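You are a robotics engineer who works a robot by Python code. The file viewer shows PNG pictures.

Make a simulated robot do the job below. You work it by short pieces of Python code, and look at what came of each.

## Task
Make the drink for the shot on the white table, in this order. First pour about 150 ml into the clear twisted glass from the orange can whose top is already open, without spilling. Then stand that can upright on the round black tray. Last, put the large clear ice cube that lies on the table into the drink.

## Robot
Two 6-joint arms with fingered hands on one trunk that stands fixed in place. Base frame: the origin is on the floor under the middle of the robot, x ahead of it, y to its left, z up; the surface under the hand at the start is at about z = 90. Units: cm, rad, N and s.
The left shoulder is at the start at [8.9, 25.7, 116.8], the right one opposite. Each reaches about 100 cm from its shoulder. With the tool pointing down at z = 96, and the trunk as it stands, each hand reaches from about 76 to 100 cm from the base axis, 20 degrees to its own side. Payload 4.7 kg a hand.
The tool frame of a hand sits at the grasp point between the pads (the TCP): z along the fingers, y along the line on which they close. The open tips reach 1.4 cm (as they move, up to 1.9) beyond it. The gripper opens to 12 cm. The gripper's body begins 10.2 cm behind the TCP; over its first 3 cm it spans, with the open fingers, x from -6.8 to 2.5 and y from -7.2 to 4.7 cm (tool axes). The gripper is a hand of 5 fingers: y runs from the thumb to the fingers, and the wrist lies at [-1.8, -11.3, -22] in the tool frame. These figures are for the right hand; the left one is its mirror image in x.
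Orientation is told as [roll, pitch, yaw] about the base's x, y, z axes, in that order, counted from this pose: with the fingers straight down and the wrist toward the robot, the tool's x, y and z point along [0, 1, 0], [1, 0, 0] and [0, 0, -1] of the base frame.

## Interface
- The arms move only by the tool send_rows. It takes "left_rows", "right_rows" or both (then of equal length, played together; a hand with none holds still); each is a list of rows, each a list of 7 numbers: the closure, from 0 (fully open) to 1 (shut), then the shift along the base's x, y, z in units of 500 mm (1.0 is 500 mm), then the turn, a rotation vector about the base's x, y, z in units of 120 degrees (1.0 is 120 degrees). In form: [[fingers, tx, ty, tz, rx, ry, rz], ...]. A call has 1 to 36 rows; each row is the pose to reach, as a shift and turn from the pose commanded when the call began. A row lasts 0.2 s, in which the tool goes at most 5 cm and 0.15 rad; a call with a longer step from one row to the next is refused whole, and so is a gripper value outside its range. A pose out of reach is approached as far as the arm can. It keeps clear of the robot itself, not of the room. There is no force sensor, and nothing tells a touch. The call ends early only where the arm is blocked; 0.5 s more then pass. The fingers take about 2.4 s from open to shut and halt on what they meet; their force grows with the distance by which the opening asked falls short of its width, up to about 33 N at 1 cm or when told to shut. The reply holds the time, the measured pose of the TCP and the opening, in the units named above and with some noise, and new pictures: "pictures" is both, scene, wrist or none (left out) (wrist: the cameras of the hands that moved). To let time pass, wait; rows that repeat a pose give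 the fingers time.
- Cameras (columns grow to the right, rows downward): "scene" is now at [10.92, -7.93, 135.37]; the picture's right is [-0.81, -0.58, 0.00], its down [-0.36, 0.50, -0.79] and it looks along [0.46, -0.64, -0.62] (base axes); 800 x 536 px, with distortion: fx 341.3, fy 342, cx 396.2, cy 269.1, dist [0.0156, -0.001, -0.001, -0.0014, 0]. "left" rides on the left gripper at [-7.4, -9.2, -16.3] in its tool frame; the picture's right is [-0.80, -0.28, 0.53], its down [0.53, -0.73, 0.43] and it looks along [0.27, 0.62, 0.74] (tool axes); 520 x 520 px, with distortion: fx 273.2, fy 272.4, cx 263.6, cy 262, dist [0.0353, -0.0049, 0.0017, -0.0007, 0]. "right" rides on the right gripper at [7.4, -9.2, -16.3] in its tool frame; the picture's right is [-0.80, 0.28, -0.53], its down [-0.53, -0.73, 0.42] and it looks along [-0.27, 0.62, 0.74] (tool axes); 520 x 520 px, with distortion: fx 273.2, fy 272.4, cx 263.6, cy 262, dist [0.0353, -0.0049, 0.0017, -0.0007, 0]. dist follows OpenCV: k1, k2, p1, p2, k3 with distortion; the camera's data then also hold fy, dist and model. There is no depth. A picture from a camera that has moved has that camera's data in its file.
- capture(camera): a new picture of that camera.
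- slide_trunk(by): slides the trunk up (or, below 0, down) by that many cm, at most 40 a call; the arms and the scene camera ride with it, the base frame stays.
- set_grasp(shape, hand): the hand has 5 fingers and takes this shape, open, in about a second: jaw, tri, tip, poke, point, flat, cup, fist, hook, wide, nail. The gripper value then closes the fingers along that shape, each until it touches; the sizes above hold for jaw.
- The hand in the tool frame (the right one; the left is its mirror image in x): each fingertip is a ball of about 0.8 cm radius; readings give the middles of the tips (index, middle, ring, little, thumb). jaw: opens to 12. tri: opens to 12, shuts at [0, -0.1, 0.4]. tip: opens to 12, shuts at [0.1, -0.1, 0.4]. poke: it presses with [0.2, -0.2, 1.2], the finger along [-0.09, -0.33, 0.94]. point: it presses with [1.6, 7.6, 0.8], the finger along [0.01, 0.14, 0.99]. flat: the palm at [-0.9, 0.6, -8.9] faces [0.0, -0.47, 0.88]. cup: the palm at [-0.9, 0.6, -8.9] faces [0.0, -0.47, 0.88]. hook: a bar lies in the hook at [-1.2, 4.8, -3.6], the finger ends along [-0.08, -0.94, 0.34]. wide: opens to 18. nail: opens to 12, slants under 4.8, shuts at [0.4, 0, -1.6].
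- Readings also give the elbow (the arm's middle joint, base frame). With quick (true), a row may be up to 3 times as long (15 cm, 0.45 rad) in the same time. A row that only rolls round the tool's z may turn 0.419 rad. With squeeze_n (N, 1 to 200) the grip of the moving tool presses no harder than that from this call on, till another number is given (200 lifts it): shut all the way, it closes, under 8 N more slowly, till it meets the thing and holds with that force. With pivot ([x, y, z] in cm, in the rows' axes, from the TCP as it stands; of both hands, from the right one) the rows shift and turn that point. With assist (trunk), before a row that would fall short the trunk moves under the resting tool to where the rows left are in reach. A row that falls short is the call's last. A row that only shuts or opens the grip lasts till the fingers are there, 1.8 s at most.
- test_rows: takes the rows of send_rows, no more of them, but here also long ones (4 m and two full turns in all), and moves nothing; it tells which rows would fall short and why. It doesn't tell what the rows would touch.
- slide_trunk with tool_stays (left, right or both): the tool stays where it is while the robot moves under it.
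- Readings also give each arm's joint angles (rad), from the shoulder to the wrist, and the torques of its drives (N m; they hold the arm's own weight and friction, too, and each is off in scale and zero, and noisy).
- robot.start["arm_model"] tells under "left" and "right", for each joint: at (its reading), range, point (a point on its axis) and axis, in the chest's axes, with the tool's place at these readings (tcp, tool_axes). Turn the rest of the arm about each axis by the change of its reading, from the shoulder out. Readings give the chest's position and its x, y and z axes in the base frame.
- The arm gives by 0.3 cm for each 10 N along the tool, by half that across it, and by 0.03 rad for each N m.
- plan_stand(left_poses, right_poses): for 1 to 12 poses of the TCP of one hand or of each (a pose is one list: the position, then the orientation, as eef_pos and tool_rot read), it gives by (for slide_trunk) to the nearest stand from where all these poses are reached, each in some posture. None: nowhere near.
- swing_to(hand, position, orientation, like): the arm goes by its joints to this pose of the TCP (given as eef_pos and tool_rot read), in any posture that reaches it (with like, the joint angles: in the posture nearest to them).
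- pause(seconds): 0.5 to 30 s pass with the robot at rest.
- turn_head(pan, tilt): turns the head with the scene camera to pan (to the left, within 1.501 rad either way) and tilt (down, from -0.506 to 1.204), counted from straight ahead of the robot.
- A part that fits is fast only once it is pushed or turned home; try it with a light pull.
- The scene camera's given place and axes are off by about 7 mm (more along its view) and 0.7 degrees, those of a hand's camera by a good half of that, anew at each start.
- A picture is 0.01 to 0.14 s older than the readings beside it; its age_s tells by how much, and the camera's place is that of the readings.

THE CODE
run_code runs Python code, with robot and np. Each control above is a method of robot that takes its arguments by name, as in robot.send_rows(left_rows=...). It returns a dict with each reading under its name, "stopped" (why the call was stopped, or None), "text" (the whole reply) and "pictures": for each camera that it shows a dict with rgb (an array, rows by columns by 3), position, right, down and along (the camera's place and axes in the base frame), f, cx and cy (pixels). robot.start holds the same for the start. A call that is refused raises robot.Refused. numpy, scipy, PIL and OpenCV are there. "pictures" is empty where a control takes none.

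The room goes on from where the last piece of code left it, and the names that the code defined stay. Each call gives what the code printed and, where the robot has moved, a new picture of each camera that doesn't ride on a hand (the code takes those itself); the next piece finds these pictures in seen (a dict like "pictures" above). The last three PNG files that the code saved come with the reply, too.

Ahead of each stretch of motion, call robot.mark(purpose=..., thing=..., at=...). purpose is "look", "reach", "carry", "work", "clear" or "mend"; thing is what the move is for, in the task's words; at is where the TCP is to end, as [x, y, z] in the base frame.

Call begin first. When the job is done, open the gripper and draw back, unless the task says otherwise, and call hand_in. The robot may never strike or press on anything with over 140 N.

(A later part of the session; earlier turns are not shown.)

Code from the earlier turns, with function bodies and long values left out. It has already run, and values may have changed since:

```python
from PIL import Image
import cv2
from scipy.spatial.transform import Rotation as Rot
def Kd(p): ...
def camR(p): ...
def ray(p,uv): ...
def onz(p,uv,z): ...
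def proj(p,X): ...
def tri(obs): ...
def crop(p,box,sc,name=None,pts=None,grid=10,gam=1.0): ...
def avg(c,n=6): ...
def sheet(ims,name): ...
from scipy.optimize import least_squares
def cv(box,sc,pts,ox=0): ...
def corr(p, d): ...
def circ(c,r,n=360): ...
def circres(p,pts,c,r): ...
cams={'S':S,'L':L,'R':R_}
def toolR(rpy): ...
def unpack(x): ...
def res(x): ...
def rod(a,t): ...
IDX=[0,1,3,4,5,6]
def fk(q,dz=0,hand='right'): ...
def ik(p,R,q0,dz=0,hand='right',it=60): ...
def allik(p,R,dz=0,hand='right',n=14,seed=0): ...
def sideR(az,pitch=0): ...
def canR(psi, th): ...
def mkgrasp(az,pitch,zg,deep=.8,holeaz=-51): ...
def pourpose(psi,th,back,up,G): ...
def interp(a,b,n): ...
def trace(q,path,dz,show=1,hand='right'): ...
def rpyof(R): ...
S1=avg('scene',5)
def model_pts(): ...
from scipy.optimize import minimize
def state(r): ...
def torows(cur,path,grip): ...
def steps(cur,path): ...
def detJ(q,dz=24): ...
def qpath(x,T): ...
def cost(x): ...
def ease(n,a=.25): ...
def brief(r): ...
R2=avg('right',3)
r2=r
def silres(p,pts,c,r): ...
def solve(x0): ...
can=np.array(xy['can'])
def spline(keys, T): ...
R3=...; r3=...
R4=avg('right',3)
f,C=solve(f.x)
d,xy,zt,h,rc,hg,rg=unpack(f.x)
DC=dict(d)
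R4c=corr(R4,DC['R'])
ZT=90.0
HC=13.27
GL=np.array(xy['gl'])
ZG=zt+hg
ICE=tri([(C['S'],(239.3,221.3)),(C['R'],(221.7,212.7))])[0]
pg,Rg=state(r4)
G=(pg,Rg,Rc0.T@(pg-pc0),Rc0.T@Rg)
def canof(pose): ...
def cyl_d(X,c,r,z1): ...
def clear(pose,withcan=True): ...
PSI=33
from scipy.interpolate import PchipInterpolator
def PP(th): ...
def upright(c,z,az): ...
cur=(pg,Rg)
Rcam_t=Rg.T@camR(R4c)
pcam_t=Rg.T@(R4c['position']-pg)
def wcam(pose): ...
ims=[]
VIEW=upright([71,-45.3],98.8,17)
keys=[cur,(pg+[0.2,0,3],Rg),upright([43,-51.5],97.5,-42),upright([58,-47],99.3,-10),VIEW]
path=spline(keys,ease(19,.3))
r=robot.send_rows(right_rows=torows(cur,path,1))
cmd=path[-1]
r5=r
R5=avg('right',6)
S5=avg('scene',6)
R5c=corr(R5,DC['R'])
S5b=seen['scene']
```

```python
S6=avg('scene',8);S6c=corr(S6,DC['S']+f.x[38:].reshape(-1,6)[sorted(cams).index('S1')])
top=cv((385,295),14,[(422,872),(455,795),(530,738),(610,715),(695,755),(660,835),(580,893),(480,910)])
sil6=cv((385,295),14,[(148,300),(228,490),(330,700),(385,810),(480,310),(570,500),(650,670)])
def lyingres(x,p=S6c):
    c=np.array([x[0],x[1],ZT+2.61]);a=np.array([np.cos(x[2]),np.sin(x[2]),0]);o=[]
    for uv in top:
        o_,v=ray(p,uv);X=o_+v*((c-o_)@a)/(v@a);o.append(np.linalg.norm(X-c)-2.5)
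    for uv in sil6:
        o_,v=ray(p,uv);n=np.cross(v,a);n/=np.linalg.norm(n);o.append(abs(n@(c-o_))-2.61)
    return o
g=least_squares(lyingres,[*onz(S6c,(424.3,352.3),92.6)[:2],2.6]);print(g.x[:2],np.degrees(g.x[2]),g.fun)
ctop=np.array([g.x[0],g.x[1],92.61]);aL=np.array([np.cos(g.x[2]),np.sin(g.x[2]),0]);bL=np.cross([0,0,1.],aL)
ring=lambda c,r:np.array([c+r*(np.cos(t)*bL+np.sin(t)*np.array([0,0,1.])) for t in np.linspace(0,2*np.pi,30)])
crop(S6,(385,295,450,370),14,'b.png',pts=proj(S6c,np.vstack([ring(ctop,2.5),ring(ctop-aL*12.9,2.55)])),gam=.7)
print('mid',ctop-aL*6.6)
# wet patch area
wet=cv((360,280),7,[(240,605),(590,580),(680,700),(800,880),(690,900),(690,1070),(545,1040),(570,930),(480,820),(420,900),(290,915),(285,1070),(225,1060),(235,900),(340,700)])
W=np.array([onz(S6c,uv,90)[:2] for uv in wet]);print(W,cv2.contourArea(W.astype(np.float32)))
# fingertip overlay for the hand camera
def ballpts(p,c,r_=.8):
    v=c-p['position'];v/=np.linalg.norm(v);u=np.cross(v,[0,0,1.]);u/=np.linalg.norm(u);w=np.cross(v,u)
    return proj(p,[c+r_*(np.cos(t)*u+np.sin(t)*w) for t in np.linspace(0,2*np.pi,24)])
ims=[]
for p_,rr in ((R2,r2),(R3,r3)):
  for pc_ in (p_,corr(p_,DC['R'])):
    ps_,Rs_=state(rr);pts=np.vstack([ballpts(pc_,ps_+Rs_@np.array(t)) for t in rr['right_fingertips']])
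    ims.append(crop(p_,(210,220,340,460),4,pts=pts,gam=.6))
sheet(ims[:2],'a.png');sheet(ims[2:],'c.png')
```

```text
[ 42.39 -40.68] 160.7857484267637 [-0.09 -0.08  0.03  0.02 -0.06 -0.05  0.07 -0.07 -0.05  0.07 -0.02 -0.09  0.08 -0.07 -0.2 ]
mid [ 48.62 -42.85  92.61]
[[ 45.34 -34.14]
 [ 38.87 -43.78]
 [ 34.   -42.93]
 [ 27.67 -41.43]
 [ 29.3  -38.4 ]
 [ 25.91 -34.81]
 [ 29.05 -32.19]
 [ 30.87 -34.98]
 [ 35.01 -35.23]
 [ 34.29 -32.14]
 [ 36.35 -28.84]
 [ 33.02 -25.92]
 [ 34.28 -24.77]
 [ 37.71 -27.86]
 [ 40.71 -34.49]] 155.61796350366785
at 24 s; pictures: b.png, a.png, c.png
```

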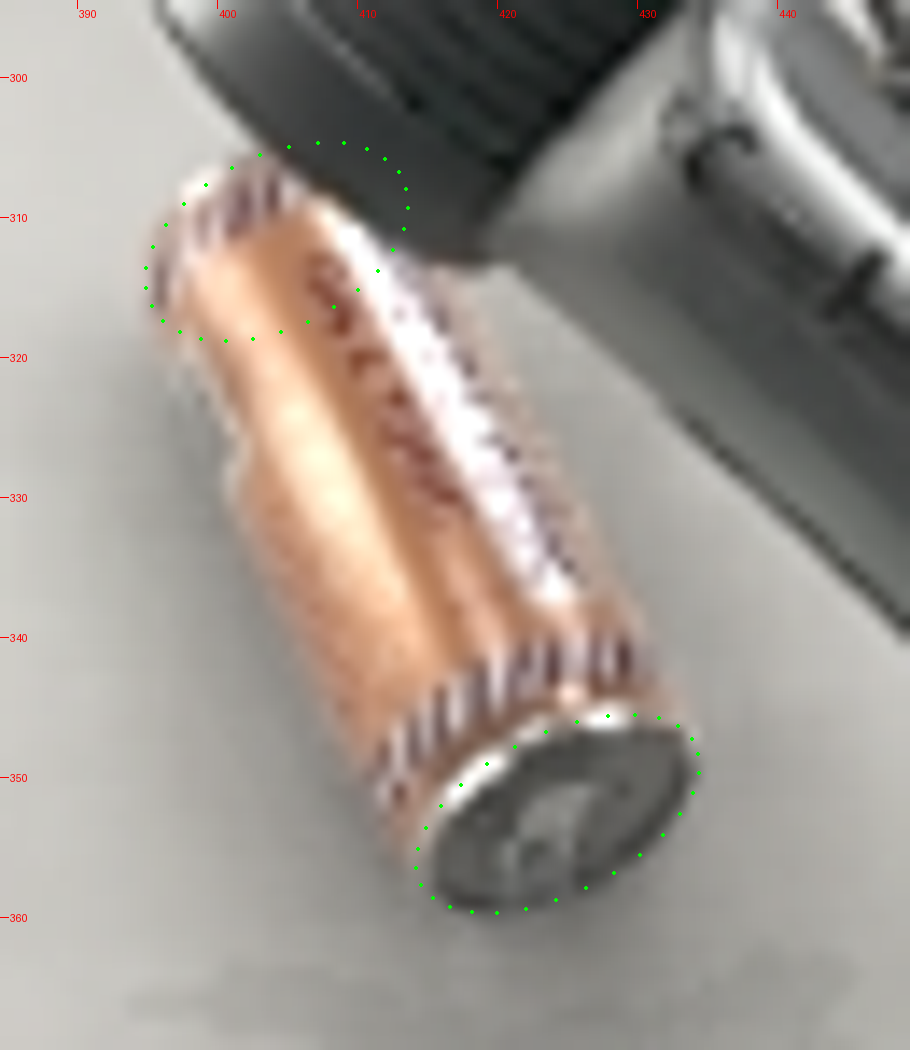

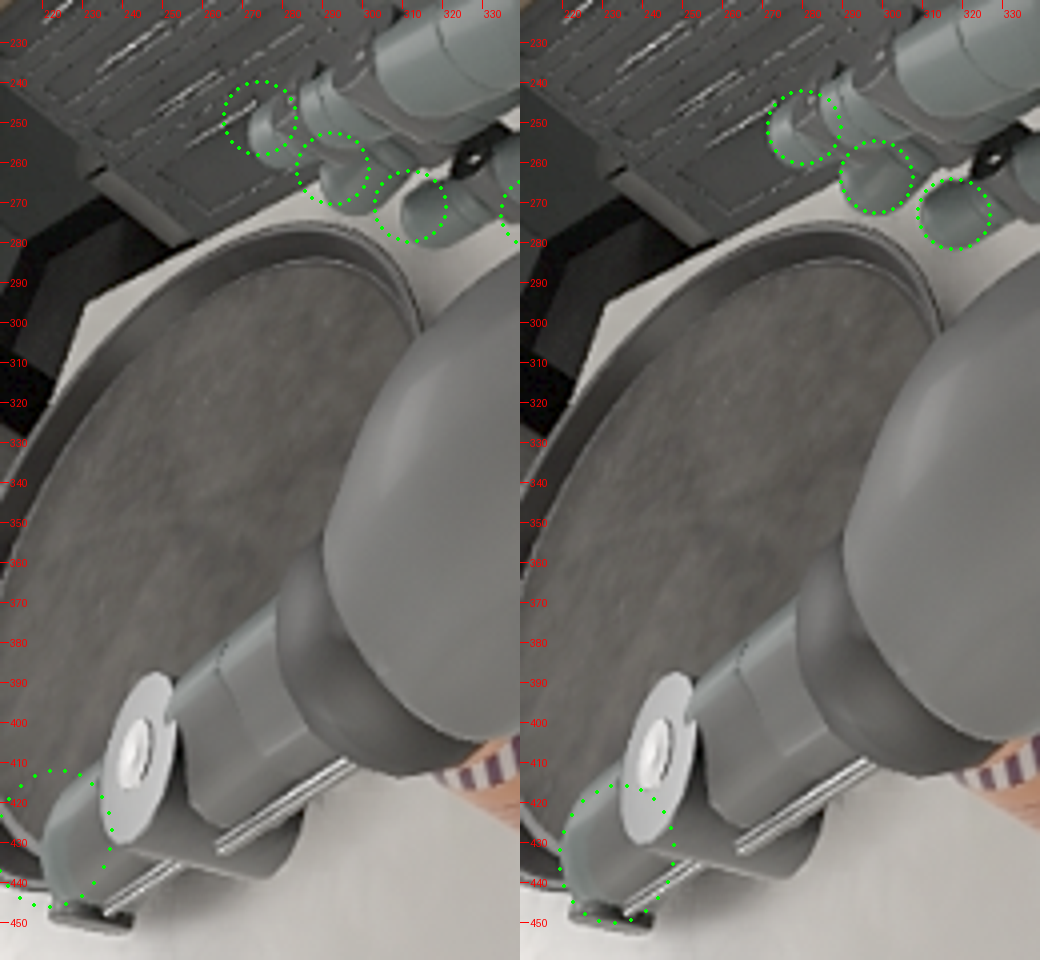

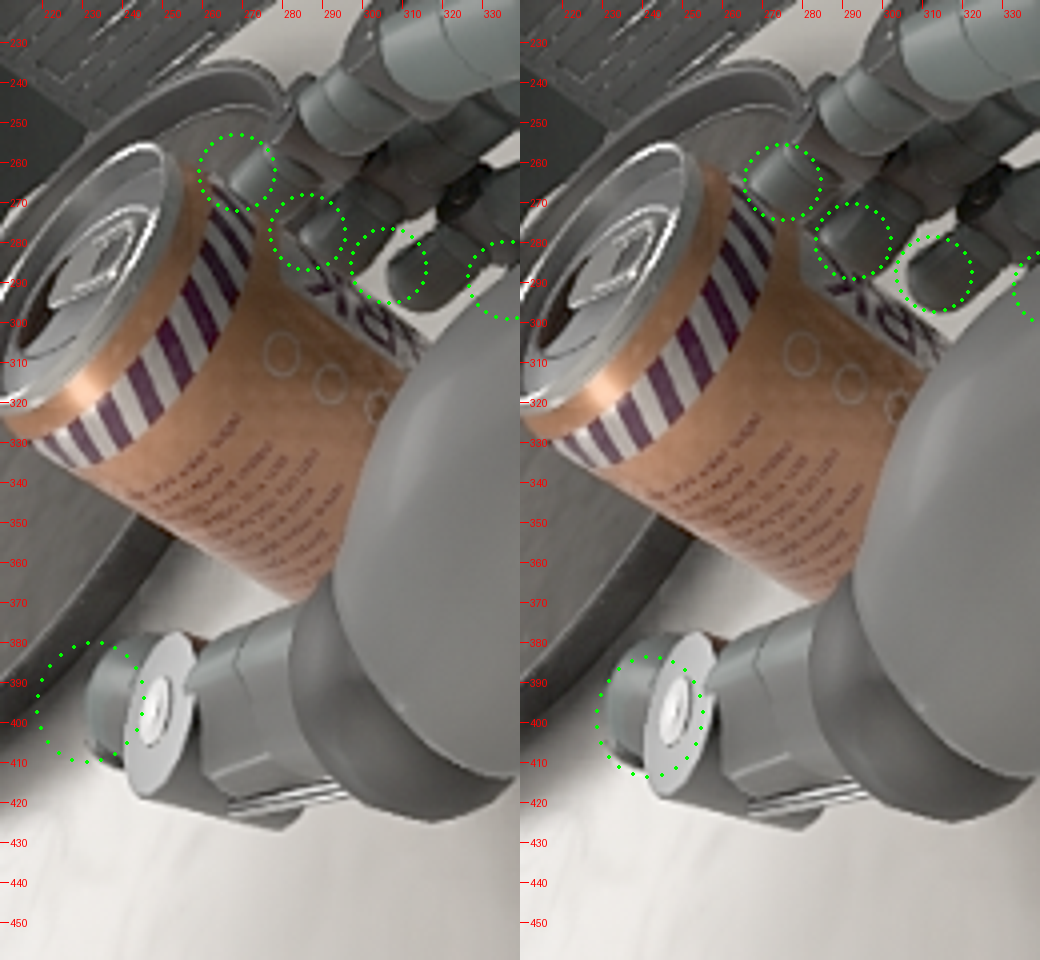

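```python
r=r5;qn=np.array(r5['right_joint angles'])
# hole direction from the tab in the lid plane
def lidpt(p,uv,c=ctop,a=aL,dep=.35):
    o_,v=ray(p,uv);X=o_+v*((c-a*dep-o_)@a)/(v@a);return np.array([(X-c)@bL,X[2]-c[2]])
e=[lidpt(S6c,uv) for uv in cv((385,295),14,[(535,860),(570,800)])];print(e,np.degrees(np.arctan2(*(e[1]-e[0]))),bL)
def segclear(a,b,r_):
    X=a+(b-a)*np.linspace(0,1,12)[:,None]
    o=[(cyl_d(X,xy[n],2.65,ZT+HC)-r_).min() for n in ('b1','b2')]
    off=np.maximum(0,(58.4-(X[:,0]-X[:,1]))/1.414)
    return min(o),(np.hypot(off,np.maximum(X[:,2]-ZT,0))-r_).min()
for spot in ([45,-45],[52,-42],[56,-38],[48,-50]):
  for pitch in (15,25):
    print('spot',spot,'pitch',pitch)
    for rngs in (range(10,-91,-20),range(30,131,20)):
        q=qn.copy();prev=state(r5)
        for az in rngs:
            pose=(np.r_[spot,97.3],sideR(az,pitch))
            for pp in interp(prev,pose,8): q,e=ik(*pp,q,24)
            prev=pose;pts=fk(q,24)[2]
            if az in(-70,-50,10,50,70,90,110): print('  ',az,q,'e%.2f'%e,'elb',pts[3].round(),'wr',pts[5].round(),np.round(segclear(pts[3],pts[5],5.5),1),clear(pose,False)[:16])
```

```text
[array([-0.15, -1.68]), array([ 0.37, -0.23])] 19.62935566857242 [-0.33 -0.94  0.  ]
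spot [45, -45] pitch 15
   10 [-0.49  0.29  0.    2.19 -0.7  -0.62  2.43] e0.00 elb [-11. -38. 100.] wr [ 22. -38. 101.] [36.6  5.8] b1 27.3 b2 15.2 
   -50 [-0.07 -0.19  0.    1.92 -1.53 -1.51  2.69] e0.00 elb [  8. -19.  95.] wr [ 40. -21. 101.] [26.7  5.1] b1 24.1 b2 17.7 
   -70 [ 0.14 -0.11  0.    1.7  -1.56 -1.95  2.78] e0.00 elb [ 16. -22.  96.] wr [ 48. -21. 101.] [18.7  3.7] b1 18.2 b2 16.8 
   50 [-0.49  0.78  0.    1.94  2.23 -0.09 -0.11] e0.00 elb [ -9. -56. 110.] wr [ 22. -54. 101.] [29.9  5.8] b1 26.9 b2 12.2 
   70 [-0.38  0.88  0.    1.73  2.47 -0.54 -0.33] e0.00 elb [ -4. -59. 112.] wr [ 27. -62. 101.] [24.8  5.8] b1 26.3 b2 10.9 
   90 [-0.19  0.9   0.    1.48  2.39 -1.01 -0.31] e0.00 elb [  3. -60. 111.] wr [ 34. -67. 101.] [18.7  5.8] b1 25.1 b2 9.1 o
   110 [ 0.04  0.85  0.    1.22  2.25 -1.48 -0.34] e0.00 elb [ 12. -59. 110.] wr [ 42. -69. 101.] [11.8  5.8] b1 23.5 b2 6.9 o
spot [45, -45] pitch 25
   10 [-0.45  0.32  0.    2.29 -0.48 -0.84  2.14] e0.00 elb [-10. -39. 100.] wr [ 23. -37. 105.] [35.9  8.9] b1 27.3 b2 15.1 
   -50 [-0.03 -0.16  0.    2.   -1.4  -1.63  2.47] e0.00 elb [  9. -20.  95.] wr [ 40. -22. 105.] [25.9  7.4] b1 24.0 b2 17.6 
   -70 [ 0.16 -0.08  0.    1.79 -1.45 -2.01  2.61] e0.03 elb [ 17. -23.  96.] wr [ 49. -22. 105.] [18.1  5.1] b1 17.7 b2 16.8 
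   50 [-0.5   0.85  0.    2.04  0.65 -0.19  1.43] e0.00 elb [ -9. -58. 112.] wr [ 23. -54. 105.] [29.5  9.5] b1 26.8 b2 12.2 
   70 [-0.4   0.95  0.    1.83  2.15 -0.43 -0.06] e0.00 elb [ -4. -61. 114.] wr [ 27. -61. 105.] [24.5  9.5] b1 26.2 b2 10.8 
   90 [-0.22  0.96  0.    1.6   2.25 -0.89 -0.25] e0.00 elb [  2. -62. 113.] wr [ 34. -66. 105.] [18.6  9.5] b1 24.9 b2 9.0 o
   110 [-0.    0.91  0.    1.36  2.16 -1.36 -0.34] e0.00 elb [ 10. -60. 111.] wr [ 41. -68. 105.] [11.8  9.5] b1 23.4 b2 6.7 o
spot [52, -42] pitch 15
   10 [-0.32  0.19  0.    2.12 -0.66 -0.66  2.26] e0.00 elb [ -4. -34.  97.] wr [ 29. -35. 101.] [32.7  5. ] b1 19.7 b2 12.6 
   -50 [ 0.1  -0.19  0.    1.73 -1.55 -1.59  2.72] e0.00 elb [ 14. -19.  96.] wr [ 47. -18. 101.] [21.1  4.5] b1 16.5 b2 15.6 
   -70 [ 0.31 -0.11  0.    1.47 -1.52 -2.01  2.86] e0.01 elb [ 23. -21.  98.] wr [ 55. -18. 101.] [13.9  4. ] b1 13.4 b2 16.4 
   50 [-0.32  0.67  0.    1.91  1.17 -0.19  0.88] e0.00 elb [ -3. -53. 105.] wr [ 29. -51. 101.] [23.8  5.8] b1 19.4 b2 9.5 o
   70 [-0.21  0.78  0.    1.69  2.14 -0.54 -0.05] e0.00 elb [  2. -57. 107.] wr [ 34. -59. 101.] [17.9  5.8] b1 18.8 b2 7.8 o
   90 [-0.03  0.8   0.    1.42  2.22 -1.01 -0.19] e0.00 elb [  9. -58. 108.] wr [ 41. -64. 101.] [11.3  5.8] b1 17.6 b2 5.6 o
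   110 [ 0.21  0.77  0.    1.11  2.13 -1.49 -0.29] e0.00 elb [ 18. -56. 108.] wr [ 49. -66. 101.] [4.2 5.8] b1 16.2 b2 1.7 o
spot [52, -42] pitch 25
   10 [-0.27  0.21  0.    2.21 -0.48 -0.9   2.01] e0.00 elb [ -2. -35.  97.] wr [ 30. -34. 105.] [32.1  7. ] b1 19.7 b2 12.5 
   -50 [ 0.14 -0.17  0.    1.81 -1.42 -1.69  2.52] e0.00 elb [ 16. -19.  96.] wr [ 47. -19. 105.] [20.3  6.4] b1 16.4 b2 15.5 
   -70 [ 0.33 -0.09  0.    1.56 -1.41 -2.01  2.7 ] e0.10 elb [ 24. -22.  98.] wr [ 56. -19. 105.] [13.2  5.1] b1 12.6 b2 16.3 
   50 [-0.31  0.72  0.    2.    0.67 -0.38  1.33] e0.00 elb [ -2. -55. 106.] wr [ 30. -51. 105.] [23.5  9.5] b1 19.3 b2 9.4 o
   70 [-0.22  0.84  0.    1.79  1.76 -0.51  0.27] e0.00 elb [  2. -58. 109.] wr [ 34. -58. 105.] [17.7  9.5] b1 18.7 b2 7.7 o
   90 [-0.05  0.85  0.    1.54  2.05 -0.93 -0.1 ] e0.00 elb [  8. -59. 109.] wr [ 41. -63. 105.] [11.2  9.5] b1 17.5 b2 5.4 o
   110 [ 0.17  0.81  0.    1.26  2.03 -1.39 -0.27] e0.00 elb [ 17. -57. 109.] wr [ 48. -65. 105.] [4.3 9.5] b1 16.1 b2 2.0 o
spot [56, -38] pitch 15
   10 [-0.22  0.06  0.    2.07 -0.7  -0.67  2.16] e0.00 elb [  0. -29.  95.] wr [ 33. -31. 101.] [32.6  4.6] b1 14.6 b2 14.1 
   -50 [ 0.21 -0.23  0.    1.59 -1.6  -1.64  2.77] e0.00 elb [ 18. -17.  97.] wr [ 51. -14. 101.] [19.6  4.8] b1 11.4 b2 17.8 
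   -70 [ 0.43 -0.14  0.    1.3  -1.51 -2.01  2.94] e0.08 elb [ 27. -19. 100.] wr [ 59. -14. 101.] [13.6  5.1] b1 9.9 b2 18.6 o
   50 [-0.22  0.56  0.    1.91  0.89 -0.3   1.07] e0.00 elb [  1. -49. 102.] wr [ 33. -47. 101.] [21.6  5.8] b1 13.9 b2 11.3 
   70 [-0.12  0.69  0.    1.69  1.88 -0.55  0.16] e0.00 elb [  5. -54. 104.] wr [ 38. -55. 101.] [14.7  5.8] b1 13.3 b2 8.8 o
   90 [ 0.06  0.72  0.    1.42  2.08 -0.99 -0.1 ] e0.00 elb [ 13. -55. 106.] wr [ 45. -60. 101.] [7.1 5.8] b1 12.0 b2 5.5 o
   110 [ 0.28  0.69  0.    1.09  2.05 -1.46 -0.24] e0.00 elb [ 22. -53. 107.] wr [ 53. -62. 101.] [-0.9  5.8] b1 10.5 b2 -1.5 
spot [56, -38] pitch 25
   10 [-0.18  0.07  0.    2.15 -0.54 -0.9   1.91] e0.00 elb [  2. -30.  95.] wr [ 34. -30. 105.] [31.7  6.6] b1 14.6 b2 14.0 
   -50 [ 0.24 -0.21  0.    1.67 -1.47 -1.72  2.58] e0.00 elb [ 20. -17.  98.] wr [ 51. -15. 105.] [18.7  6.8] b1 11.4 b2 17.7 
   -70 [ 0.44 -0.13  0.    1.39 -1.4  -2.01  2.79] e0.14 elb [ 28. -20. 100.] wr [ 60. -15. 105.] [12.8  6.4] b1 9.8 b2 18.5 o
   50 [-0.2   0.59  0.    2.    0.59 -0.51  1.3 ] e0.00 elb [  2. -51. 102.] wr [ 34. -47. 105.] [21.5  7.3] b1 13.8 b2 11.3 
   70 [-0.11  0.73  0.    1.8   1.5  -0.57  0.46] e0.00 elb [  6. -55. 106.] wr [ 38. -54. 105.] [14.7  9.5] b1 13.2 b2 8.7 o
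   90 [ 0.04  0.76  0.    1.54  1.88 -0.94  0.02] e0.00 elb [ 12. -56. 107.] wr [ 45. -59. 105.] [7.3 9.5] b1 11.9 b2 5.7 o
   110 [ 0.25  0.73  0.    1.24  1.93 -1.38 -0.21] e0.00 elb [ 20. -55. 108.] wr [ 52. -61. 105.] [-0.4  9.5] b1 10.4 b2 -0.9 
spot [48, -50] pitch 15
   10 [-0.42  0.45  0.    2.11 -0.67 -0.66  2.56] e0.00 elb [ -8. -45. 102.] wr [ 25. -43. 101.] [31.5  5.8] b1 27.0 b2 10.0 
   -50 [ 0.01 -0.02  0.    1.86 -1.38 -1.59  2.68] e0.00 elb [ 11. -26.  95.] wr [ 43. -26. 101.] [22.8  3.4] b1 22.3 b2 12.0 
   -70 [ 0.2   0.03  0.    1.63 -1.41 -1.98  2.79] e0.00 elb [ 19. -28.  96.] wr [ 51. -26. 101.] [14.5  2.6] b1 14.0 b2 11.0 
   50 [-0.42  0.86  0.    1.8  -0.49  0.16  2.69] e0.00 elb [ -6. -59. 112.] wr [ 25. -59. 101.] [26.4  5.8] b1 27.5 b2 7.0 o
   70 [-0.29  0.92  0.    1.55 -0.6   0.65  2.78] e0.00 elb [ -0. -61. 112.] wr [ 30. -67. 101.] [22.3  5.8] b1 26.8 b2 5.5 o
   90 [-0.07  0.92  0.    1.26 -0.73  1.15  2.79] e0.00 elb [  8. -61. 111.] wr [ 37. -72. 101.] [17.5  5.8] b1 25.9 b2 4.8 o
   110 [ 0.19  0.86  0.    0.92 -0.92  1.64  2.72] e0.00 elb [ 18. -59. 111.] wr [ 45. -74. 101.] [12.   5.8] b1 24.7 b2 1.9 o
spot [48, -50] pitch 25
   10 [-0.39  0.5   0.    2.19 -0.43 -0.86  2.28] e0.00 elb [ -7. -47. 102.] wr [ 26. -42. 105.] [30.8  8.4] b1 27.0 b2 9.8 o
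   -50 [ 0.04  0.01  0.    1.94 -1.24 -1.72  2.48] e0.00 elb [ 12. -27.  95.] wr [ 43. -27. 105.] [22.1  4.7] b1 21.6 b2 12.0 
   -70 [ 0.23  0.06  0.    1.71 -1.29 -2.01  2.64] e0.08 elb [ 20. -29.  97.] wr [ 52. -27. 105.] [14.   3.2] b1 13.5 b2 11.0 
   50 [-0.43  0.93  0.    1.9   1.17 -0.14  0.99] e0.00 elb [ -5. -60. 114.] wr [ 26. -59. 105.] [25.8  9.5] b1 27.4 b2 6.9 o
   70 [-0.32  0.99  0.    1.66  2.3  -0.53 -0.19] e0.00 elb [ -1. -62. 115.] wr [ 30. -66. 105.] [21.9  9.5] b1 26.7 b2 5.5 o
   90 [-0.11  0.98  0.    1.39  2.29 -1.03 -0.31] e0.00 elb [  6. -62. 113.] wr [ 37. -71. 105.] [17.1  9.5] b1 25.8 b2 4.7 o
   110 [ 0.13  0.91  0.    1.1   2.16 -1.51 -0.42] e0.00 elb [ 15. -60. 112.] wr [ 44. -73. 105.] [11.8  9.5] b1 24.5 b2 1.7 o
at 24 s; pictures: none, as the robot has not moved
```

```python
HB=[((1,3.3,.4),1),((-1.2,3.3,.4),1),((-3.3,6.9,0),1),((-5.1,6.7,-2.2),1),((0,-3.3,.3),1),((0,-4.8,-2),1.5),((0,-5.2,-5.5),2),((0,-4.5,-10),3.3),((.7,4.8,-1.5),1.3),((.7,5.7,-4),1.3),((-3.3,7,-4),1.3),((-5.3,6,-4.5),1.3),((-4.5,2,-9),2.5),((0,2,-9),2.5),((-3.5,-3,-13),3.5),((-1.8,-7,-16.5),4.5),((-1.8,-11.3,-22),6),((7.4,-9.2,-16.3),2.8)]
def grasp_rel(phi,pitch,hgt,deep=-.35):
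    R=sideR(-phi,pitch);return (None,None,np.array([0,0,hgt])+R[:,2]*deep,R)
th2=[0,30,50,65,80,90,100,112];bk2=PchipInterpolator(th2,[7.5,4.5,2.8,2.1,1.9,1.8,1.6,1.3]);up2=PchipInterpolator(th2,[12.5,9.5,5.6,3.2,2.0,1.7,1.5,1.5])
for phi in (30,42,52):
  for psi in (55,70):
    G=grasp_rel(phi,15,7.0);print('phi',phi,'psi',psi)
    q=qn.copy();prev=state(r5)
    for th in (0,30,50,65,80,95,110):
        pose=pourpose(psi,th,float(bk2(th)),float(up2(th)),G)[:2]
        for pp in interp(prev,pose,8): q,e=ik(*pp,q,24)
        prev=pose;pts=fk(q,24)[2]
        if th in (0,50,80,110): print('  ',th,q,'e%.2f'%e,'wr',pts[5].round(),np.round(segclear(pts[3],pts[5],5.5),1),clear(pose))
```

```text
phi 30 psi 55
   0 [ 0.39  0.48  0.    1.45 -0.07 -0.55  1.96] e0.00 wr [ 59. -45. 110.] [9.2 8.4] b1 9.7 b2 8.7 o2 2.4 gl 2.7 ice 5.3 tab 8.7
   50 [ 0.54  0.38  0.    1.45 -0.29 -1.04  1.21] e0.00 wr [ 64. -38. 116.] [10.1 10.1] b1 7.7 b2 15.5 o2 2.6 gl 3.0 ice 3.0 tab 6.3
   80 [ 0.66  0.26  0.    1.31 -0.6  -1.18  0.85] e0.00 wr [ 68. -31. 117.] [ 8.  11.8] b1 5.8 b2 19.6 o2 4.3 gl 1.3 ice 5.8 tab 8.8
   110 [ 0.81  0.16  0.    1.06 -0.95 -1.23  0.57] e0.00 wr [ 73. -24. 116.] [ 7.7 15.3] b1 6.0 b2 21.8 o2 7.4 gl 1.5 ice 8.8 tab 10.7
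phi 30 psi 70
   0 [ 0.47  0.59  0.    1.2   0.84 -0.36  1.12] e0.00 wr [ 62. -53. 110.] [ 3.1 12.3] b1 12.8 b2 2.6 o2 -0.7 gl 2.7 ice 5.3 tab 8.7
   50 [ 0.55  0.49  0.    1.34  0.09 -0.82  0.94] e0.00 wr [ 65. -44. 116.] [12.  12.4] b1 10.7 b2 13.1 o2 0.8 gl 3.0 ice 3.4 tab 6.3
   80 [ 0.63  0.36  0.    1.32 -0.3  -0.97  0.64] e0.00 wr [ 67. -37. 117.] [ 9.2 12.1] b1 6.0 b2 19.9 o2 2.6 gl 1.3 ice 6.0 tab 8.8
   110 [ 0.72  0.22  0.    1.22 -0.72 -1.02  0.35] e0.00 wr [ 71. -29. 116.] [ 7.4 13. ] b1 3.4 b2 23.2 o2 5.0 gl 1.5 ice 8.9 tab 10.7
phi 42 psi 55
   0 [ 0.41  0.38  0.    1.48 -0.43 -0.73  2.21] e0.00 wr [ 60. -40. 110.] [10.   7.1] b1 8.5 b2 11.8 o2 3.3 gl 2.7 ice 5.3 tab 8.7
   50 [ 0.52  0.29  0.    1.42 -0.64 -0.98  1.43] e0.00 wr [ 64. -34. 112.] [6.3 8.3] b1 5.2 b2 15.9 o2 3.7 gl 3.0 ice 3.0 tab 6.3
   80 [ 0.6   0.21  0.    1.3  -0.89 -1.04  1.05] e0.00 wr [ 67. -29. 112.] [4.  9.6] b1 3.1 b2 19.6 o2 5.6 gl 1.3 ice 5.8 tab 8.8
   110 [ 0.72  0.13  0.    1.12 -1.16 -1.07  0.71] e0.00 wr [ 71. -24. 112.] [ 4.2 12.1] b1 3.7 b2 21.8 o2 7.4 gl 1.5 ice 8.8 tab 10.7
phi 42 psi 70
   0 [ 0.44  0.51  0.    1.33  0.08 -0.45  1.83] e0.00 wr [ 61. -47. 110.] [ 7.  10.2] b1 11.7 b2 6.5 o2 0.1 gl 2.7 ice 5.3 tab 8.7
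   50 [ 0.51  0.41  0.    1.37 -0.3  -0.73  1.22] e0.00 wr [ 64. -41. 112.] [9.2 9.8] b1 7.6 b2 13.8 o2 1.2 gl 3.0 ice 3.4 tab 6.3
   80 [ 0.56  0.31  0.    1.33 -0.59 -0.8   0.86] e0.00 wr [ 66. -35. 112.] [5.5 9.6] b1 2.8 b2 18.7 o2 2.6 gl 1.3 ice 6.0 tab 8.8
   110 [ 0.62  0.21  0.    1.26 -0.91 -0.82  0.53] e0.00 wr [ 68. -29. 112.] [ 3.8 10.1] b1 -0.0 b2 23.2 o2 5.0 gl 1.5 ice 8.8 tab 10.7
phi 52 psi 55
   0 [ 0.44  0.3   0.    1.46 -0.66 -0.88  2.35] e0.00 wr [ 61. -36. 110.] [7.1 6.8] b1 5.8 b2 13.4 o2 4.3 gl 2.7 ice 5.3 tab 8.7
   50 [ 0.52  0.22  0.    1.34 -0.96 -0.96  1.66] e0.00 wr [ 64. -31. 109.] [3.1 7.6] b1 2.1 b2 16.0 o2 4.7 gl 2.5 ice 3.0 tab 6.3
   80 [ 0.58  0.17  0.    1.23 -1.18 -0.96  1.29] e0.00 wr [ 66. -28. 108.] [1.  8.5] b1 0.1 b2 19.6 o2 6.0 gl 1.3 ice 5.6 tab 8.8
   110 [ 0.65  0.12  0.    1.12 -1.38 -0.94  0.9 ] e0.00 wr [ 69. -25. 108.] [ 1.2 10.2] b1 0.7 b2 21.8 o2 7.4 gl 1.5 ice 8.4 tab 9.9
phi 52 psi 70
   0 [ 0.45  0.44  0.    1.37 -0.29 -0.6   2.13] e0.00 wr [ 62. -43. 110.] [10.7  8.9] b1 10.1 b2 10.4 o2 0.5 gl 2.7 ice 5.3 tab 8.7
   50 [ 0.49  0.34  0.    1.34 -0.67 -0.69  1.51] e0.00 wr [ 63. -38. 109.] [6.  8.3] b1 5.1 b2 14.5 o2 1.8 gl 2.5 ice 3.4 tab 6.3
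   80 [ 0.52  0.27  0.    1.29 -0.94 -0.68  1.17] e0.00 wr [ 65. -34. 108.] [2.9 8.2] b1 -0.1 b2 18.0 o2 2.6 gl 1.3 ice 5.4 tab 8.8
   110 [ 0.57  0.2   0.    1.25 -1.17 -0.66  0.79] e0.00 wr [ 66. -30. 108.] [1.2 8.6] b1 -2.1 b2 23.0 o2 5.0 gl 1.5 ice 7.9 tab 9.9
at 24 s; pictures: none, as the robot has not moved
```

```python
upv=np.array([0,0,1.]);hx=np.cos(np.radians(20))*upv+np.sin(np.radians(20))*bL
RcL=np.c_[hx,np.cross(aL,hx),aL];pcL=ctop-aL*HC
GP=grasp_rel(155,18,7.0,deep=-.3)
pick=(pcL+RcL@GP[2],RcL@GP[3]);print(pick[0],pick[1])
prep=(pick[0]+[0,0,9],pick[1])
for nm,pp in (('pick',pick),('pre',prep)):
    for q in allik(*pp,24): pts=fk(q,24)[2];print(nm,q,'det %.2f'%detJ(q),pts[3],pts[5],clear(pp,False))
```

```text
[ 48.23 -42.69  92.89] [[-0.91  0.33  0.26]
 [ 0.29  0.94 -0.18]
 [-0.31 -0.09 -0.95]]
pick [-0.02  0.82  0.    2.02  1.14 -1.29 -1.02] det -1.38 [  9.33 -57.96 108.24] [ 40.29 -49.9  115.3 ] b1 16.6 b2 15.2 o2 36.6 gl 29.4 ice 26.9 tab 0.9
pre [ 0.04  1.02  0.    2.15  1.28 -1.29 -0.83] det -1.02 [ 11.7  -63.08 115.23] [ 40.29 -49.9  124.3 ] b1 16.7 b2 15.5 o2 36.6 gl 29.9 ice 29.1 tab 9.9
at 24 s; pictures: none, as the robot has not moved
```

```python
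def balls(pose): return pose[0]+np.array([b[0] for b in HB])@pose[1].T,np.array([b[1] for b in HB])
def planq(qa,qb,minclear,zmin=None,dz=24,obst=('b1','b2','o2')):
    def qp_(x,T):
        B=np.array([np.sin(np.pi*T),np.sin(2*np.pi*T)]).T
        Q=qa+(qb-qa)*T[:,None];Q[:,IDX]+=B@x.reshape(2,6);return Q
    def cost(x):
        T=np.linspace(0,1,15);Q=qp_(x,T);F=[fk(q,dz) for q in Q];Pp=np.array([f_[0] for f_ in F])
        c=np.sum(np.diff(Pp,axis=0)**2)*14/600+np.sum(np.diff(Q,axis=0)**2)*14/10
        c+=2*sum(np.sum(Rot.from_matrix(F[i+1][1]@F[i][1].T).as_rotvec()**2) for i in range(14))
        for f_,q in zip(F,Q):
            X,rr=balls(f_[:2])
            for n in obst: c+=.05*max(0,minclear-(cyl_d(X,xy[n],2.65,ZT+HC)-rr).min())**2
            if zmin: c+=.05*max(0,zmin-(X[:,2]-rr).min())**2
            c+=20*max(0,q[3]-2.4)**2+20*max(0,-1.88-q[5])**2+20*max(0,q[5]+.5)**2
        return c
    o=minimize(cost,np.zeros(12),method='BFGS',options=dict(maxiter=30));return lambda T:qp_(o.x,T)
def q2path(qf,T,a,b,dz=24):
    f0,f1=fk(qf(np.array([0.]))[0],dz),fk(qf(np.array([1.]))[0],dz);out=[]
    v0=Rot.from_matrix(a[1]@f0[1].T).as_rotvec();v1=Rot.from_matrix(b[1]@f1[1].T).as_rotvec()
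    for t,q in zip(T,qf(T)):
        p_,Rr,_,_=fk(q,dz);out.append((p_+(a[0]-f0[0])*(1-t)+(b[0]-f1[0])*t,Rot.from_rotvec(v0*(1-t)+v1*t).as_matrix()@Rr))
    return out
cur=state(r5);qb=ik(*prep,[.04,1.02,0,2.15,1.28,-1.29,-.83],24)[0]
qf=planq(qn,qb,6,99.5)
T=ease(26,.2);path=q2path(qf,T,cur,prep);print(steps(cur,path).max(0))
for pp,q in list(zip(path,qf(T)))[::3]: print(pp[0],q,clear(pp,False))
print(robot.test_rows(right_rows=torows(cur,path,.2))['text'])
```

```text
[1.19 0.13]
[ 71.42 -45.1  107.49] [ 0.11  0.46  0.    1.87 -0.35 -0.66  2.25] b1 9.2 b2 6.0 o2 13.4 gl 15.7 ice 13.5 tab 11.7
[ 69.69 -44.57 107.12] [ 0.08  0.51  0.    1.93 -0.21 -0.68  1.96] b1 9.3 b2 5.4 o2 14.9 gl 16.7 ice 14.9 tab 13.1
[ 66.77 -43.61 106.45] [ 0.03  0.61  0.    2.01  0.01 -0.7   1.52] b1 10.3 b2 6.3 o2 17.2 gl 18.2 ice 16.7 tab 14.1
[ 63.74 -42.85 105.66] [ 0.01  0.71  0.    2.07  0.26 -0.74  1.08] b1 11.9 b2 8.2 o2 19.4 gl 19.6 ice 17.9 tab 12.9
[ 60.64 -42.51 104.81] [-0.    0.82  0.    2.11  0.53 -0.81  0.66] b1 11.9 b2 10.3 o2 21.9 gl 20.3 ice 19.0 tab 12.0
[ 57.37 -42.56 103.93] [ 0.    0.92  0.    2.13  0.78 -0.9   0.25] b1 13.0 b2 12.3 o2 24.7 gl 21.4 ice 20.2 tab 11.5
[ 53.95 -42.76 103.05] [ 0.02  0.98  0.    2.14  1.   -1.03 -0.16] b1 13.2 b2 14.3 o2 28.0 gl 23.5 ice 22.4 tab 11.1
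[ 50.58 -42.82 102.25] [ 0.03  1.01  0.    2.14  1.17 -1.18 -0.55] b1 14.9 b2 14.9 o2 32.5 gl 26.8 ice 25.8 tab 10.7
[ 48.5  -42.71 101.92] [ 0.04  1.02  0.    2.15  1.27 -1.28 -0.79] b1 16.4 b2 15.4 o2 36.1 gl 29.5 ice 28.7 tab 10.0
every row is in reach
right fingertips at the last pose, as now bent (base frame): [[48.0, -42.1, 101.3], [49.6, -42.8, 102.0], [51.3, -43.1, 102.9], [52.8, -43.1, 104.9], [48.2, -43.1, 101.9]]
at 24 s; pictures: scene
```

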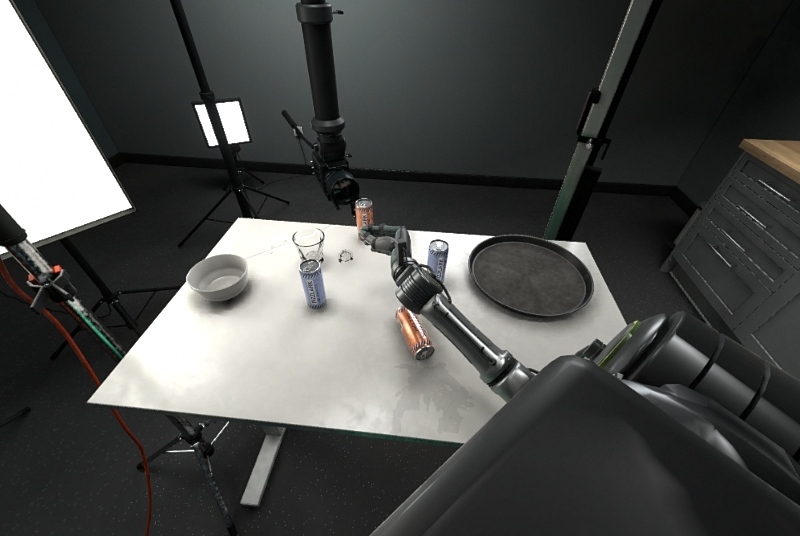

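```python
robot.mark(purpose='mend',thing='fallen open orange can',at=[float(v) for v in pick[0]])
r=robot.set_grasp(shape='tri',hand='right');brief(r)
cur=state(r);path=q2path(qf,T,cur,prep)
r=robot.send_rows(right_rows=torows(cur,path,np.linspace(0,.2,len(path))));brief(r);cmd=path[-1];print(cmd[0],rpyof(cmd[1]));r7=r
R7=avg('right',4);R7c=corr(R7,DC['R'])
crop(R7,(0,0,520,520),2,'a.png',pts=proj(R7c,np.vstack([ring(ctop,2.46),ring(ctop-aL*12.9,2.55)])),grid=20)
```

```text
t 25.0 stopped None 
 pos [71.67, -45.14, 107.58] rot [1.449, 0.002, -1.238] w 11.63 
 q [0.115, 0.452, 0.0, 1.861, -0.367, -0.665, 2.281] 
 tau [16.44, 13.27, -1.05, 10.28, -1.07, 1.14, 0.06] elb [15.32, -45.29, 99.88] chest [0.53, -0.34, 137.54] 
 tips [[1.0, 6.28, 0.52], [-1.06, 6.62, 0.52], [-2.93, -0.91, -6.35], [-4.21, -1.08, -6.79], [-0.01, -6.43, 0.42]]
t 30.7 stopped None 
 pos [48.4, -42.66, 102.01] rot [-0.318, 0.082, 1.24] w 9.64 
 q [0.033, 1.035, 0.0, 2.164, 1.29, -1.272, -0.819] 
 tau [12.47, 19.14, -0.89, 4.91, 0.5, 0.8, 0.22] elb [11.26, -63.31, 115.86] chest [0.47, -0.29, 137.53] 
 tips [[0.95, 5.62, 0.48], [-0.96, 5.72, 0.51], [-2.97, -0.94, -6.54], [-4.35, -0.99, -7.24], [-0.02, -5.81, 0.38]]
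["right joints allow a turn about the tool's z of: [2.618, -0.873]"]
[ 48.23 -42.69 101.89] [-0.31  0.09  1.24]
at 31 s; pictures: scene, a.png
```

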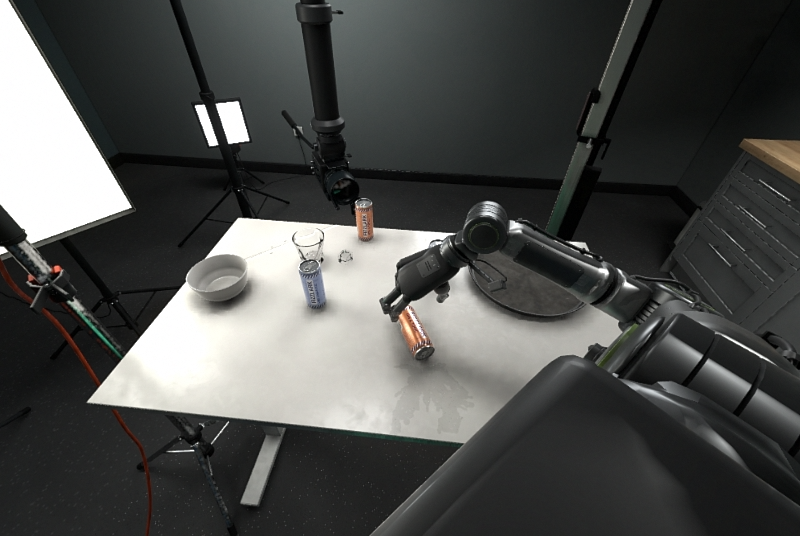

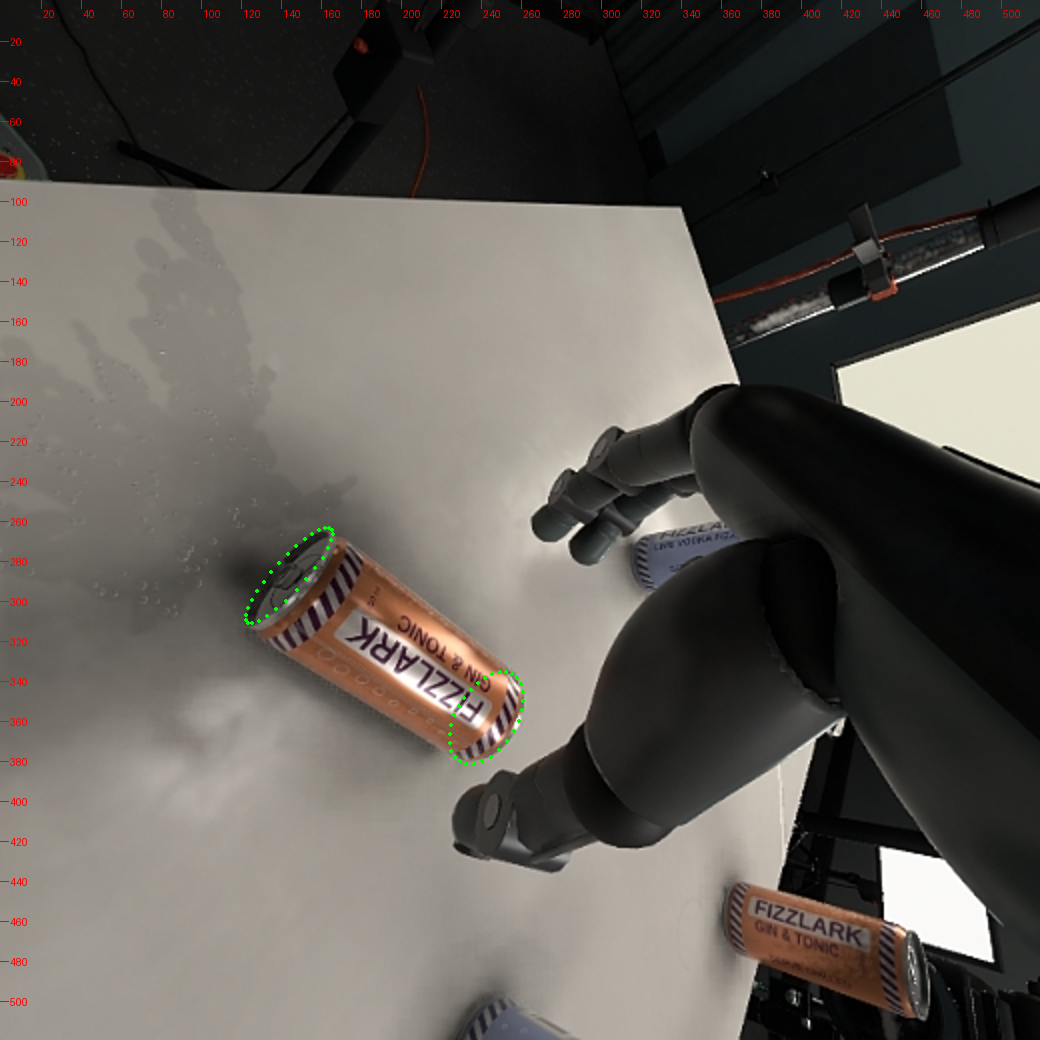

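```python
crop(R7,(110,250,275,395),8,'a.png',gam=.8)
crop(R7,(115,258,180,322),16,'b.png',gam=.5)
```

```text
at 31 s; pictures: a.png, b.png
```

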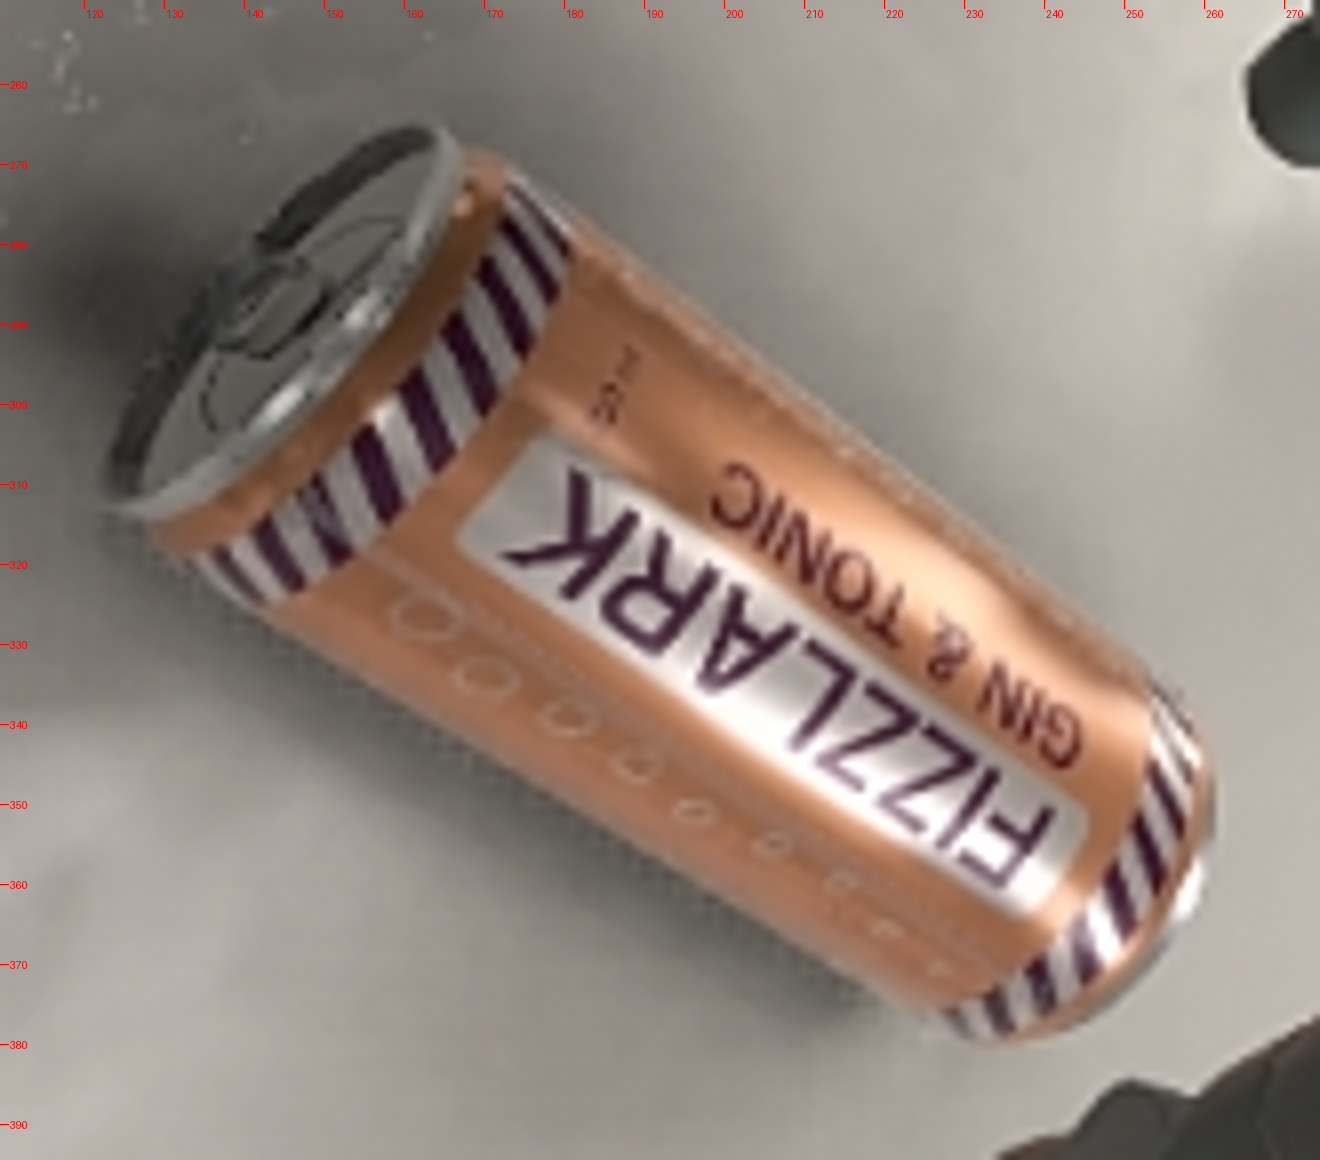

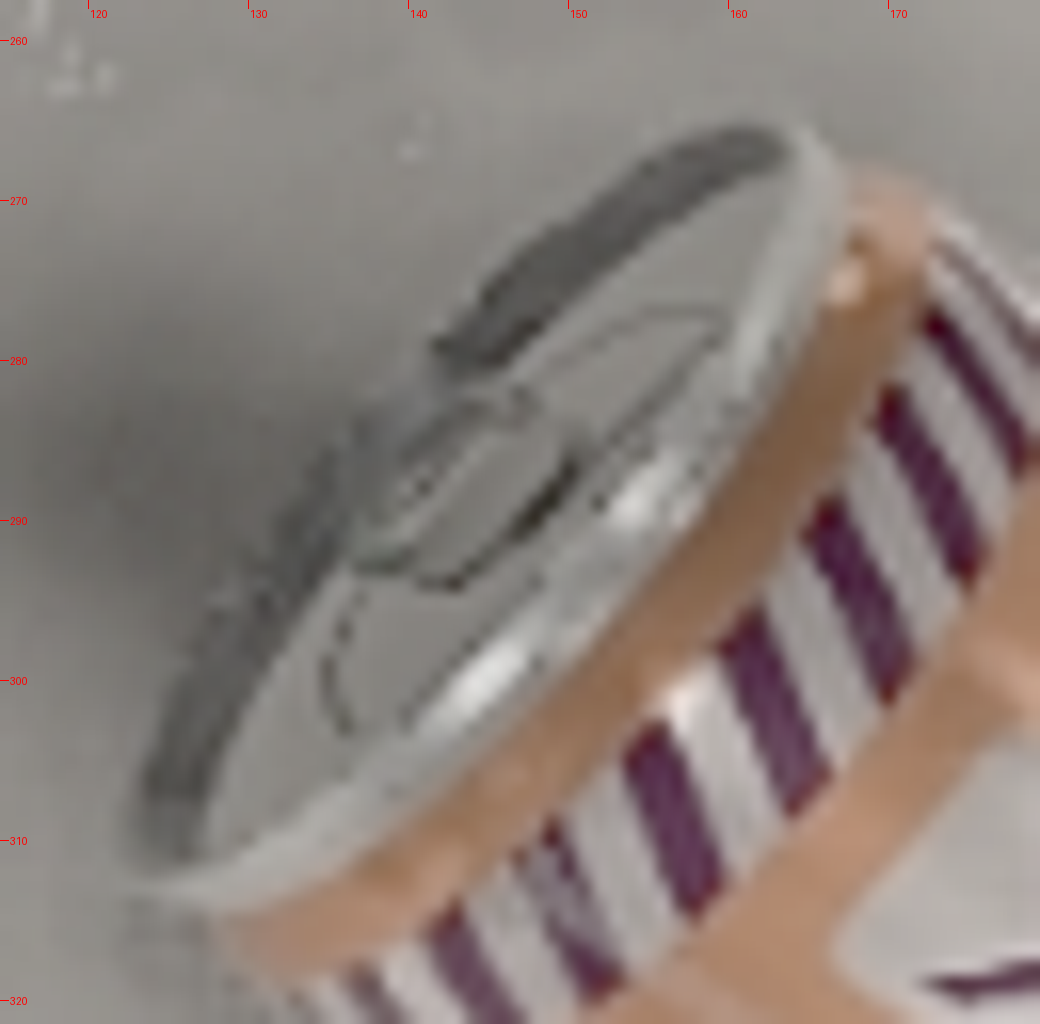

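```python
top7=cv((115,258),16,[(128,870),(200,640),(340,430),(560,220),(700,135),(785,120),(795,220),(735,370),(600,540),(430,710),(260,840),(170,885)])
sil7=cv((110,250),8,[(270,622),(600,830),(930,1022),(540,192),(850,440),(1150,680)])
def lyres(x,p,top,sil):
    c=np.array([x[0],x[1],x[3]]);a=np.array([np.cos(x[2]),np.sin(x[2]),0]);b=np.cross(upv,a);o=[]
    Cp=proj(p,[c+2.46*(np.cos(t)*b+np.sin(t)*upv) for t in np.linspace(0,2*np.pi,720)]).astype(np.float32)
    for uv in top: o.append(cv2.pointPolygonTest(Cp,(float(uv[0]),float(uv[1])),True)/9)
    for uv in sil:
        o_,v=ray(p,uv);n=np.cross(v,a);n/=np.linalg.norm(n);o.append(abs(n@(c-o_))-2.61)
    return o+[(x[3]-92.61)*.3]
g=least_squares(lyres,[42.39,-40.68,2.806,92.61],args=(R7c,top7,sil7),diff_step=1e-4);print(g.x,np.degrees(g.x[2]),g.fun)
ctop=np.array([g.x[0],g.x[1],g.x[3]]);aL=np.array([np.cos(g.x[2]),np.sin(g.x[2]),0]);bL=np.cross(upv,aL)
def cylpt(p,uv,c,a,r_=2.61):
    o_,v=ray(p,uv);w=o_-c;vp=v-a*(v@a);wp=w-a*(w@a)
    A=vp@vp;B=vp@wp;t=(-B-np.sqrt(B*B-A*(wp@wp-r_*r_)))/A;return o_+v*t
# label edges as a mark of the can's turn
for uv in cv((110,250),8,[(455,535),(550,432),(425,620),(1020,915),(1090,820)]):
    X=cylpt(R7c,uv,ctop,aL)-ctop;print('lying',round(np.degrees(np.arctan2(X@bL,X[2]))),round(X@aL,2))
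for uv in cv((398,215),12,[(320,400),(410,395),(243,470)]):
    X=cylpt(C['S'],uv,np.r_[can,90],upv)-np.r_[can,103.27];print('start',round(np.degrees(np.arctan2(X[1],X[0]))),round(X[2],2))
for uv in cv((185,235),7,[(665,370),(667,515)]):
    X=cylpt(C['R3'],uv,np.r_[can,90],upv)-np.r_[can,103.27];print('R3',round(np.degrees(np.arctan2(X[1],X[0]))),round(X[2],2))
```

```text
[ 42.43 -40.78   2.82  92.47] 161.40469115860458 [ 0.01  0.01 -0.07 -0.03  0.02  0.   -0.   -0.09 -0.03  0.03  0.04 -0.01  0.    0.04 -0.09 -0.02 -0.04 -0.04 -0.04]
lying 37 -2.22
lying 8 -2.3
lying 58 -2.73
lying 36 -10.86
lying 6 -10.93
start 134 -2.24
start 169 -2.6
start 111 -3.56
R3 139 -2.22
R3 112 -2.7
at 31 s; pictures: none, as the robot has not moved
```

```python
def lidview(p,c,ex,ey,dep,n=300,gam=.6):
    u=np.linspace(-2.6,2.6,n);U,V=np.meshgrid(u,-u);az=np.cross(ex,ey)
    X=c-az*dep+U[...,None]*ex+V[...,None]*ey
    uv=proj(p,X.reshape(-1,3)).reshape(n,n,2).astype(np.float32)
    a=cv2.remap(p['rgb'],uv[...,0],uv[...,1],cv2.INTER_CUBIC).astype(float)
    lo,hi=np.percentile(a[60:-60,60:-60],[1,99]);return Image.fromarray(np.clip((a-lo)/(hi-lo)*255,0,255).astype(np.uint8)).resize((450,450))
S7=avg('scene',8);S7c=corr(S7,DC['S']+f.x[38:].reshape(-1,6)[sorted(cams).index('S1')])
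sheet([lidview(C['R'],np.r_[can,103.27],np.array([1.,0,0]),np.array([0,1.,0]),.35),lidview(S7c,np.array([42.39,-40.68,92.61]),bL,upv,.35),lidview(R7c,ctop,bL,upv,.35)],'a.png')
```

```text
at 31 s; pictures: a.png
```

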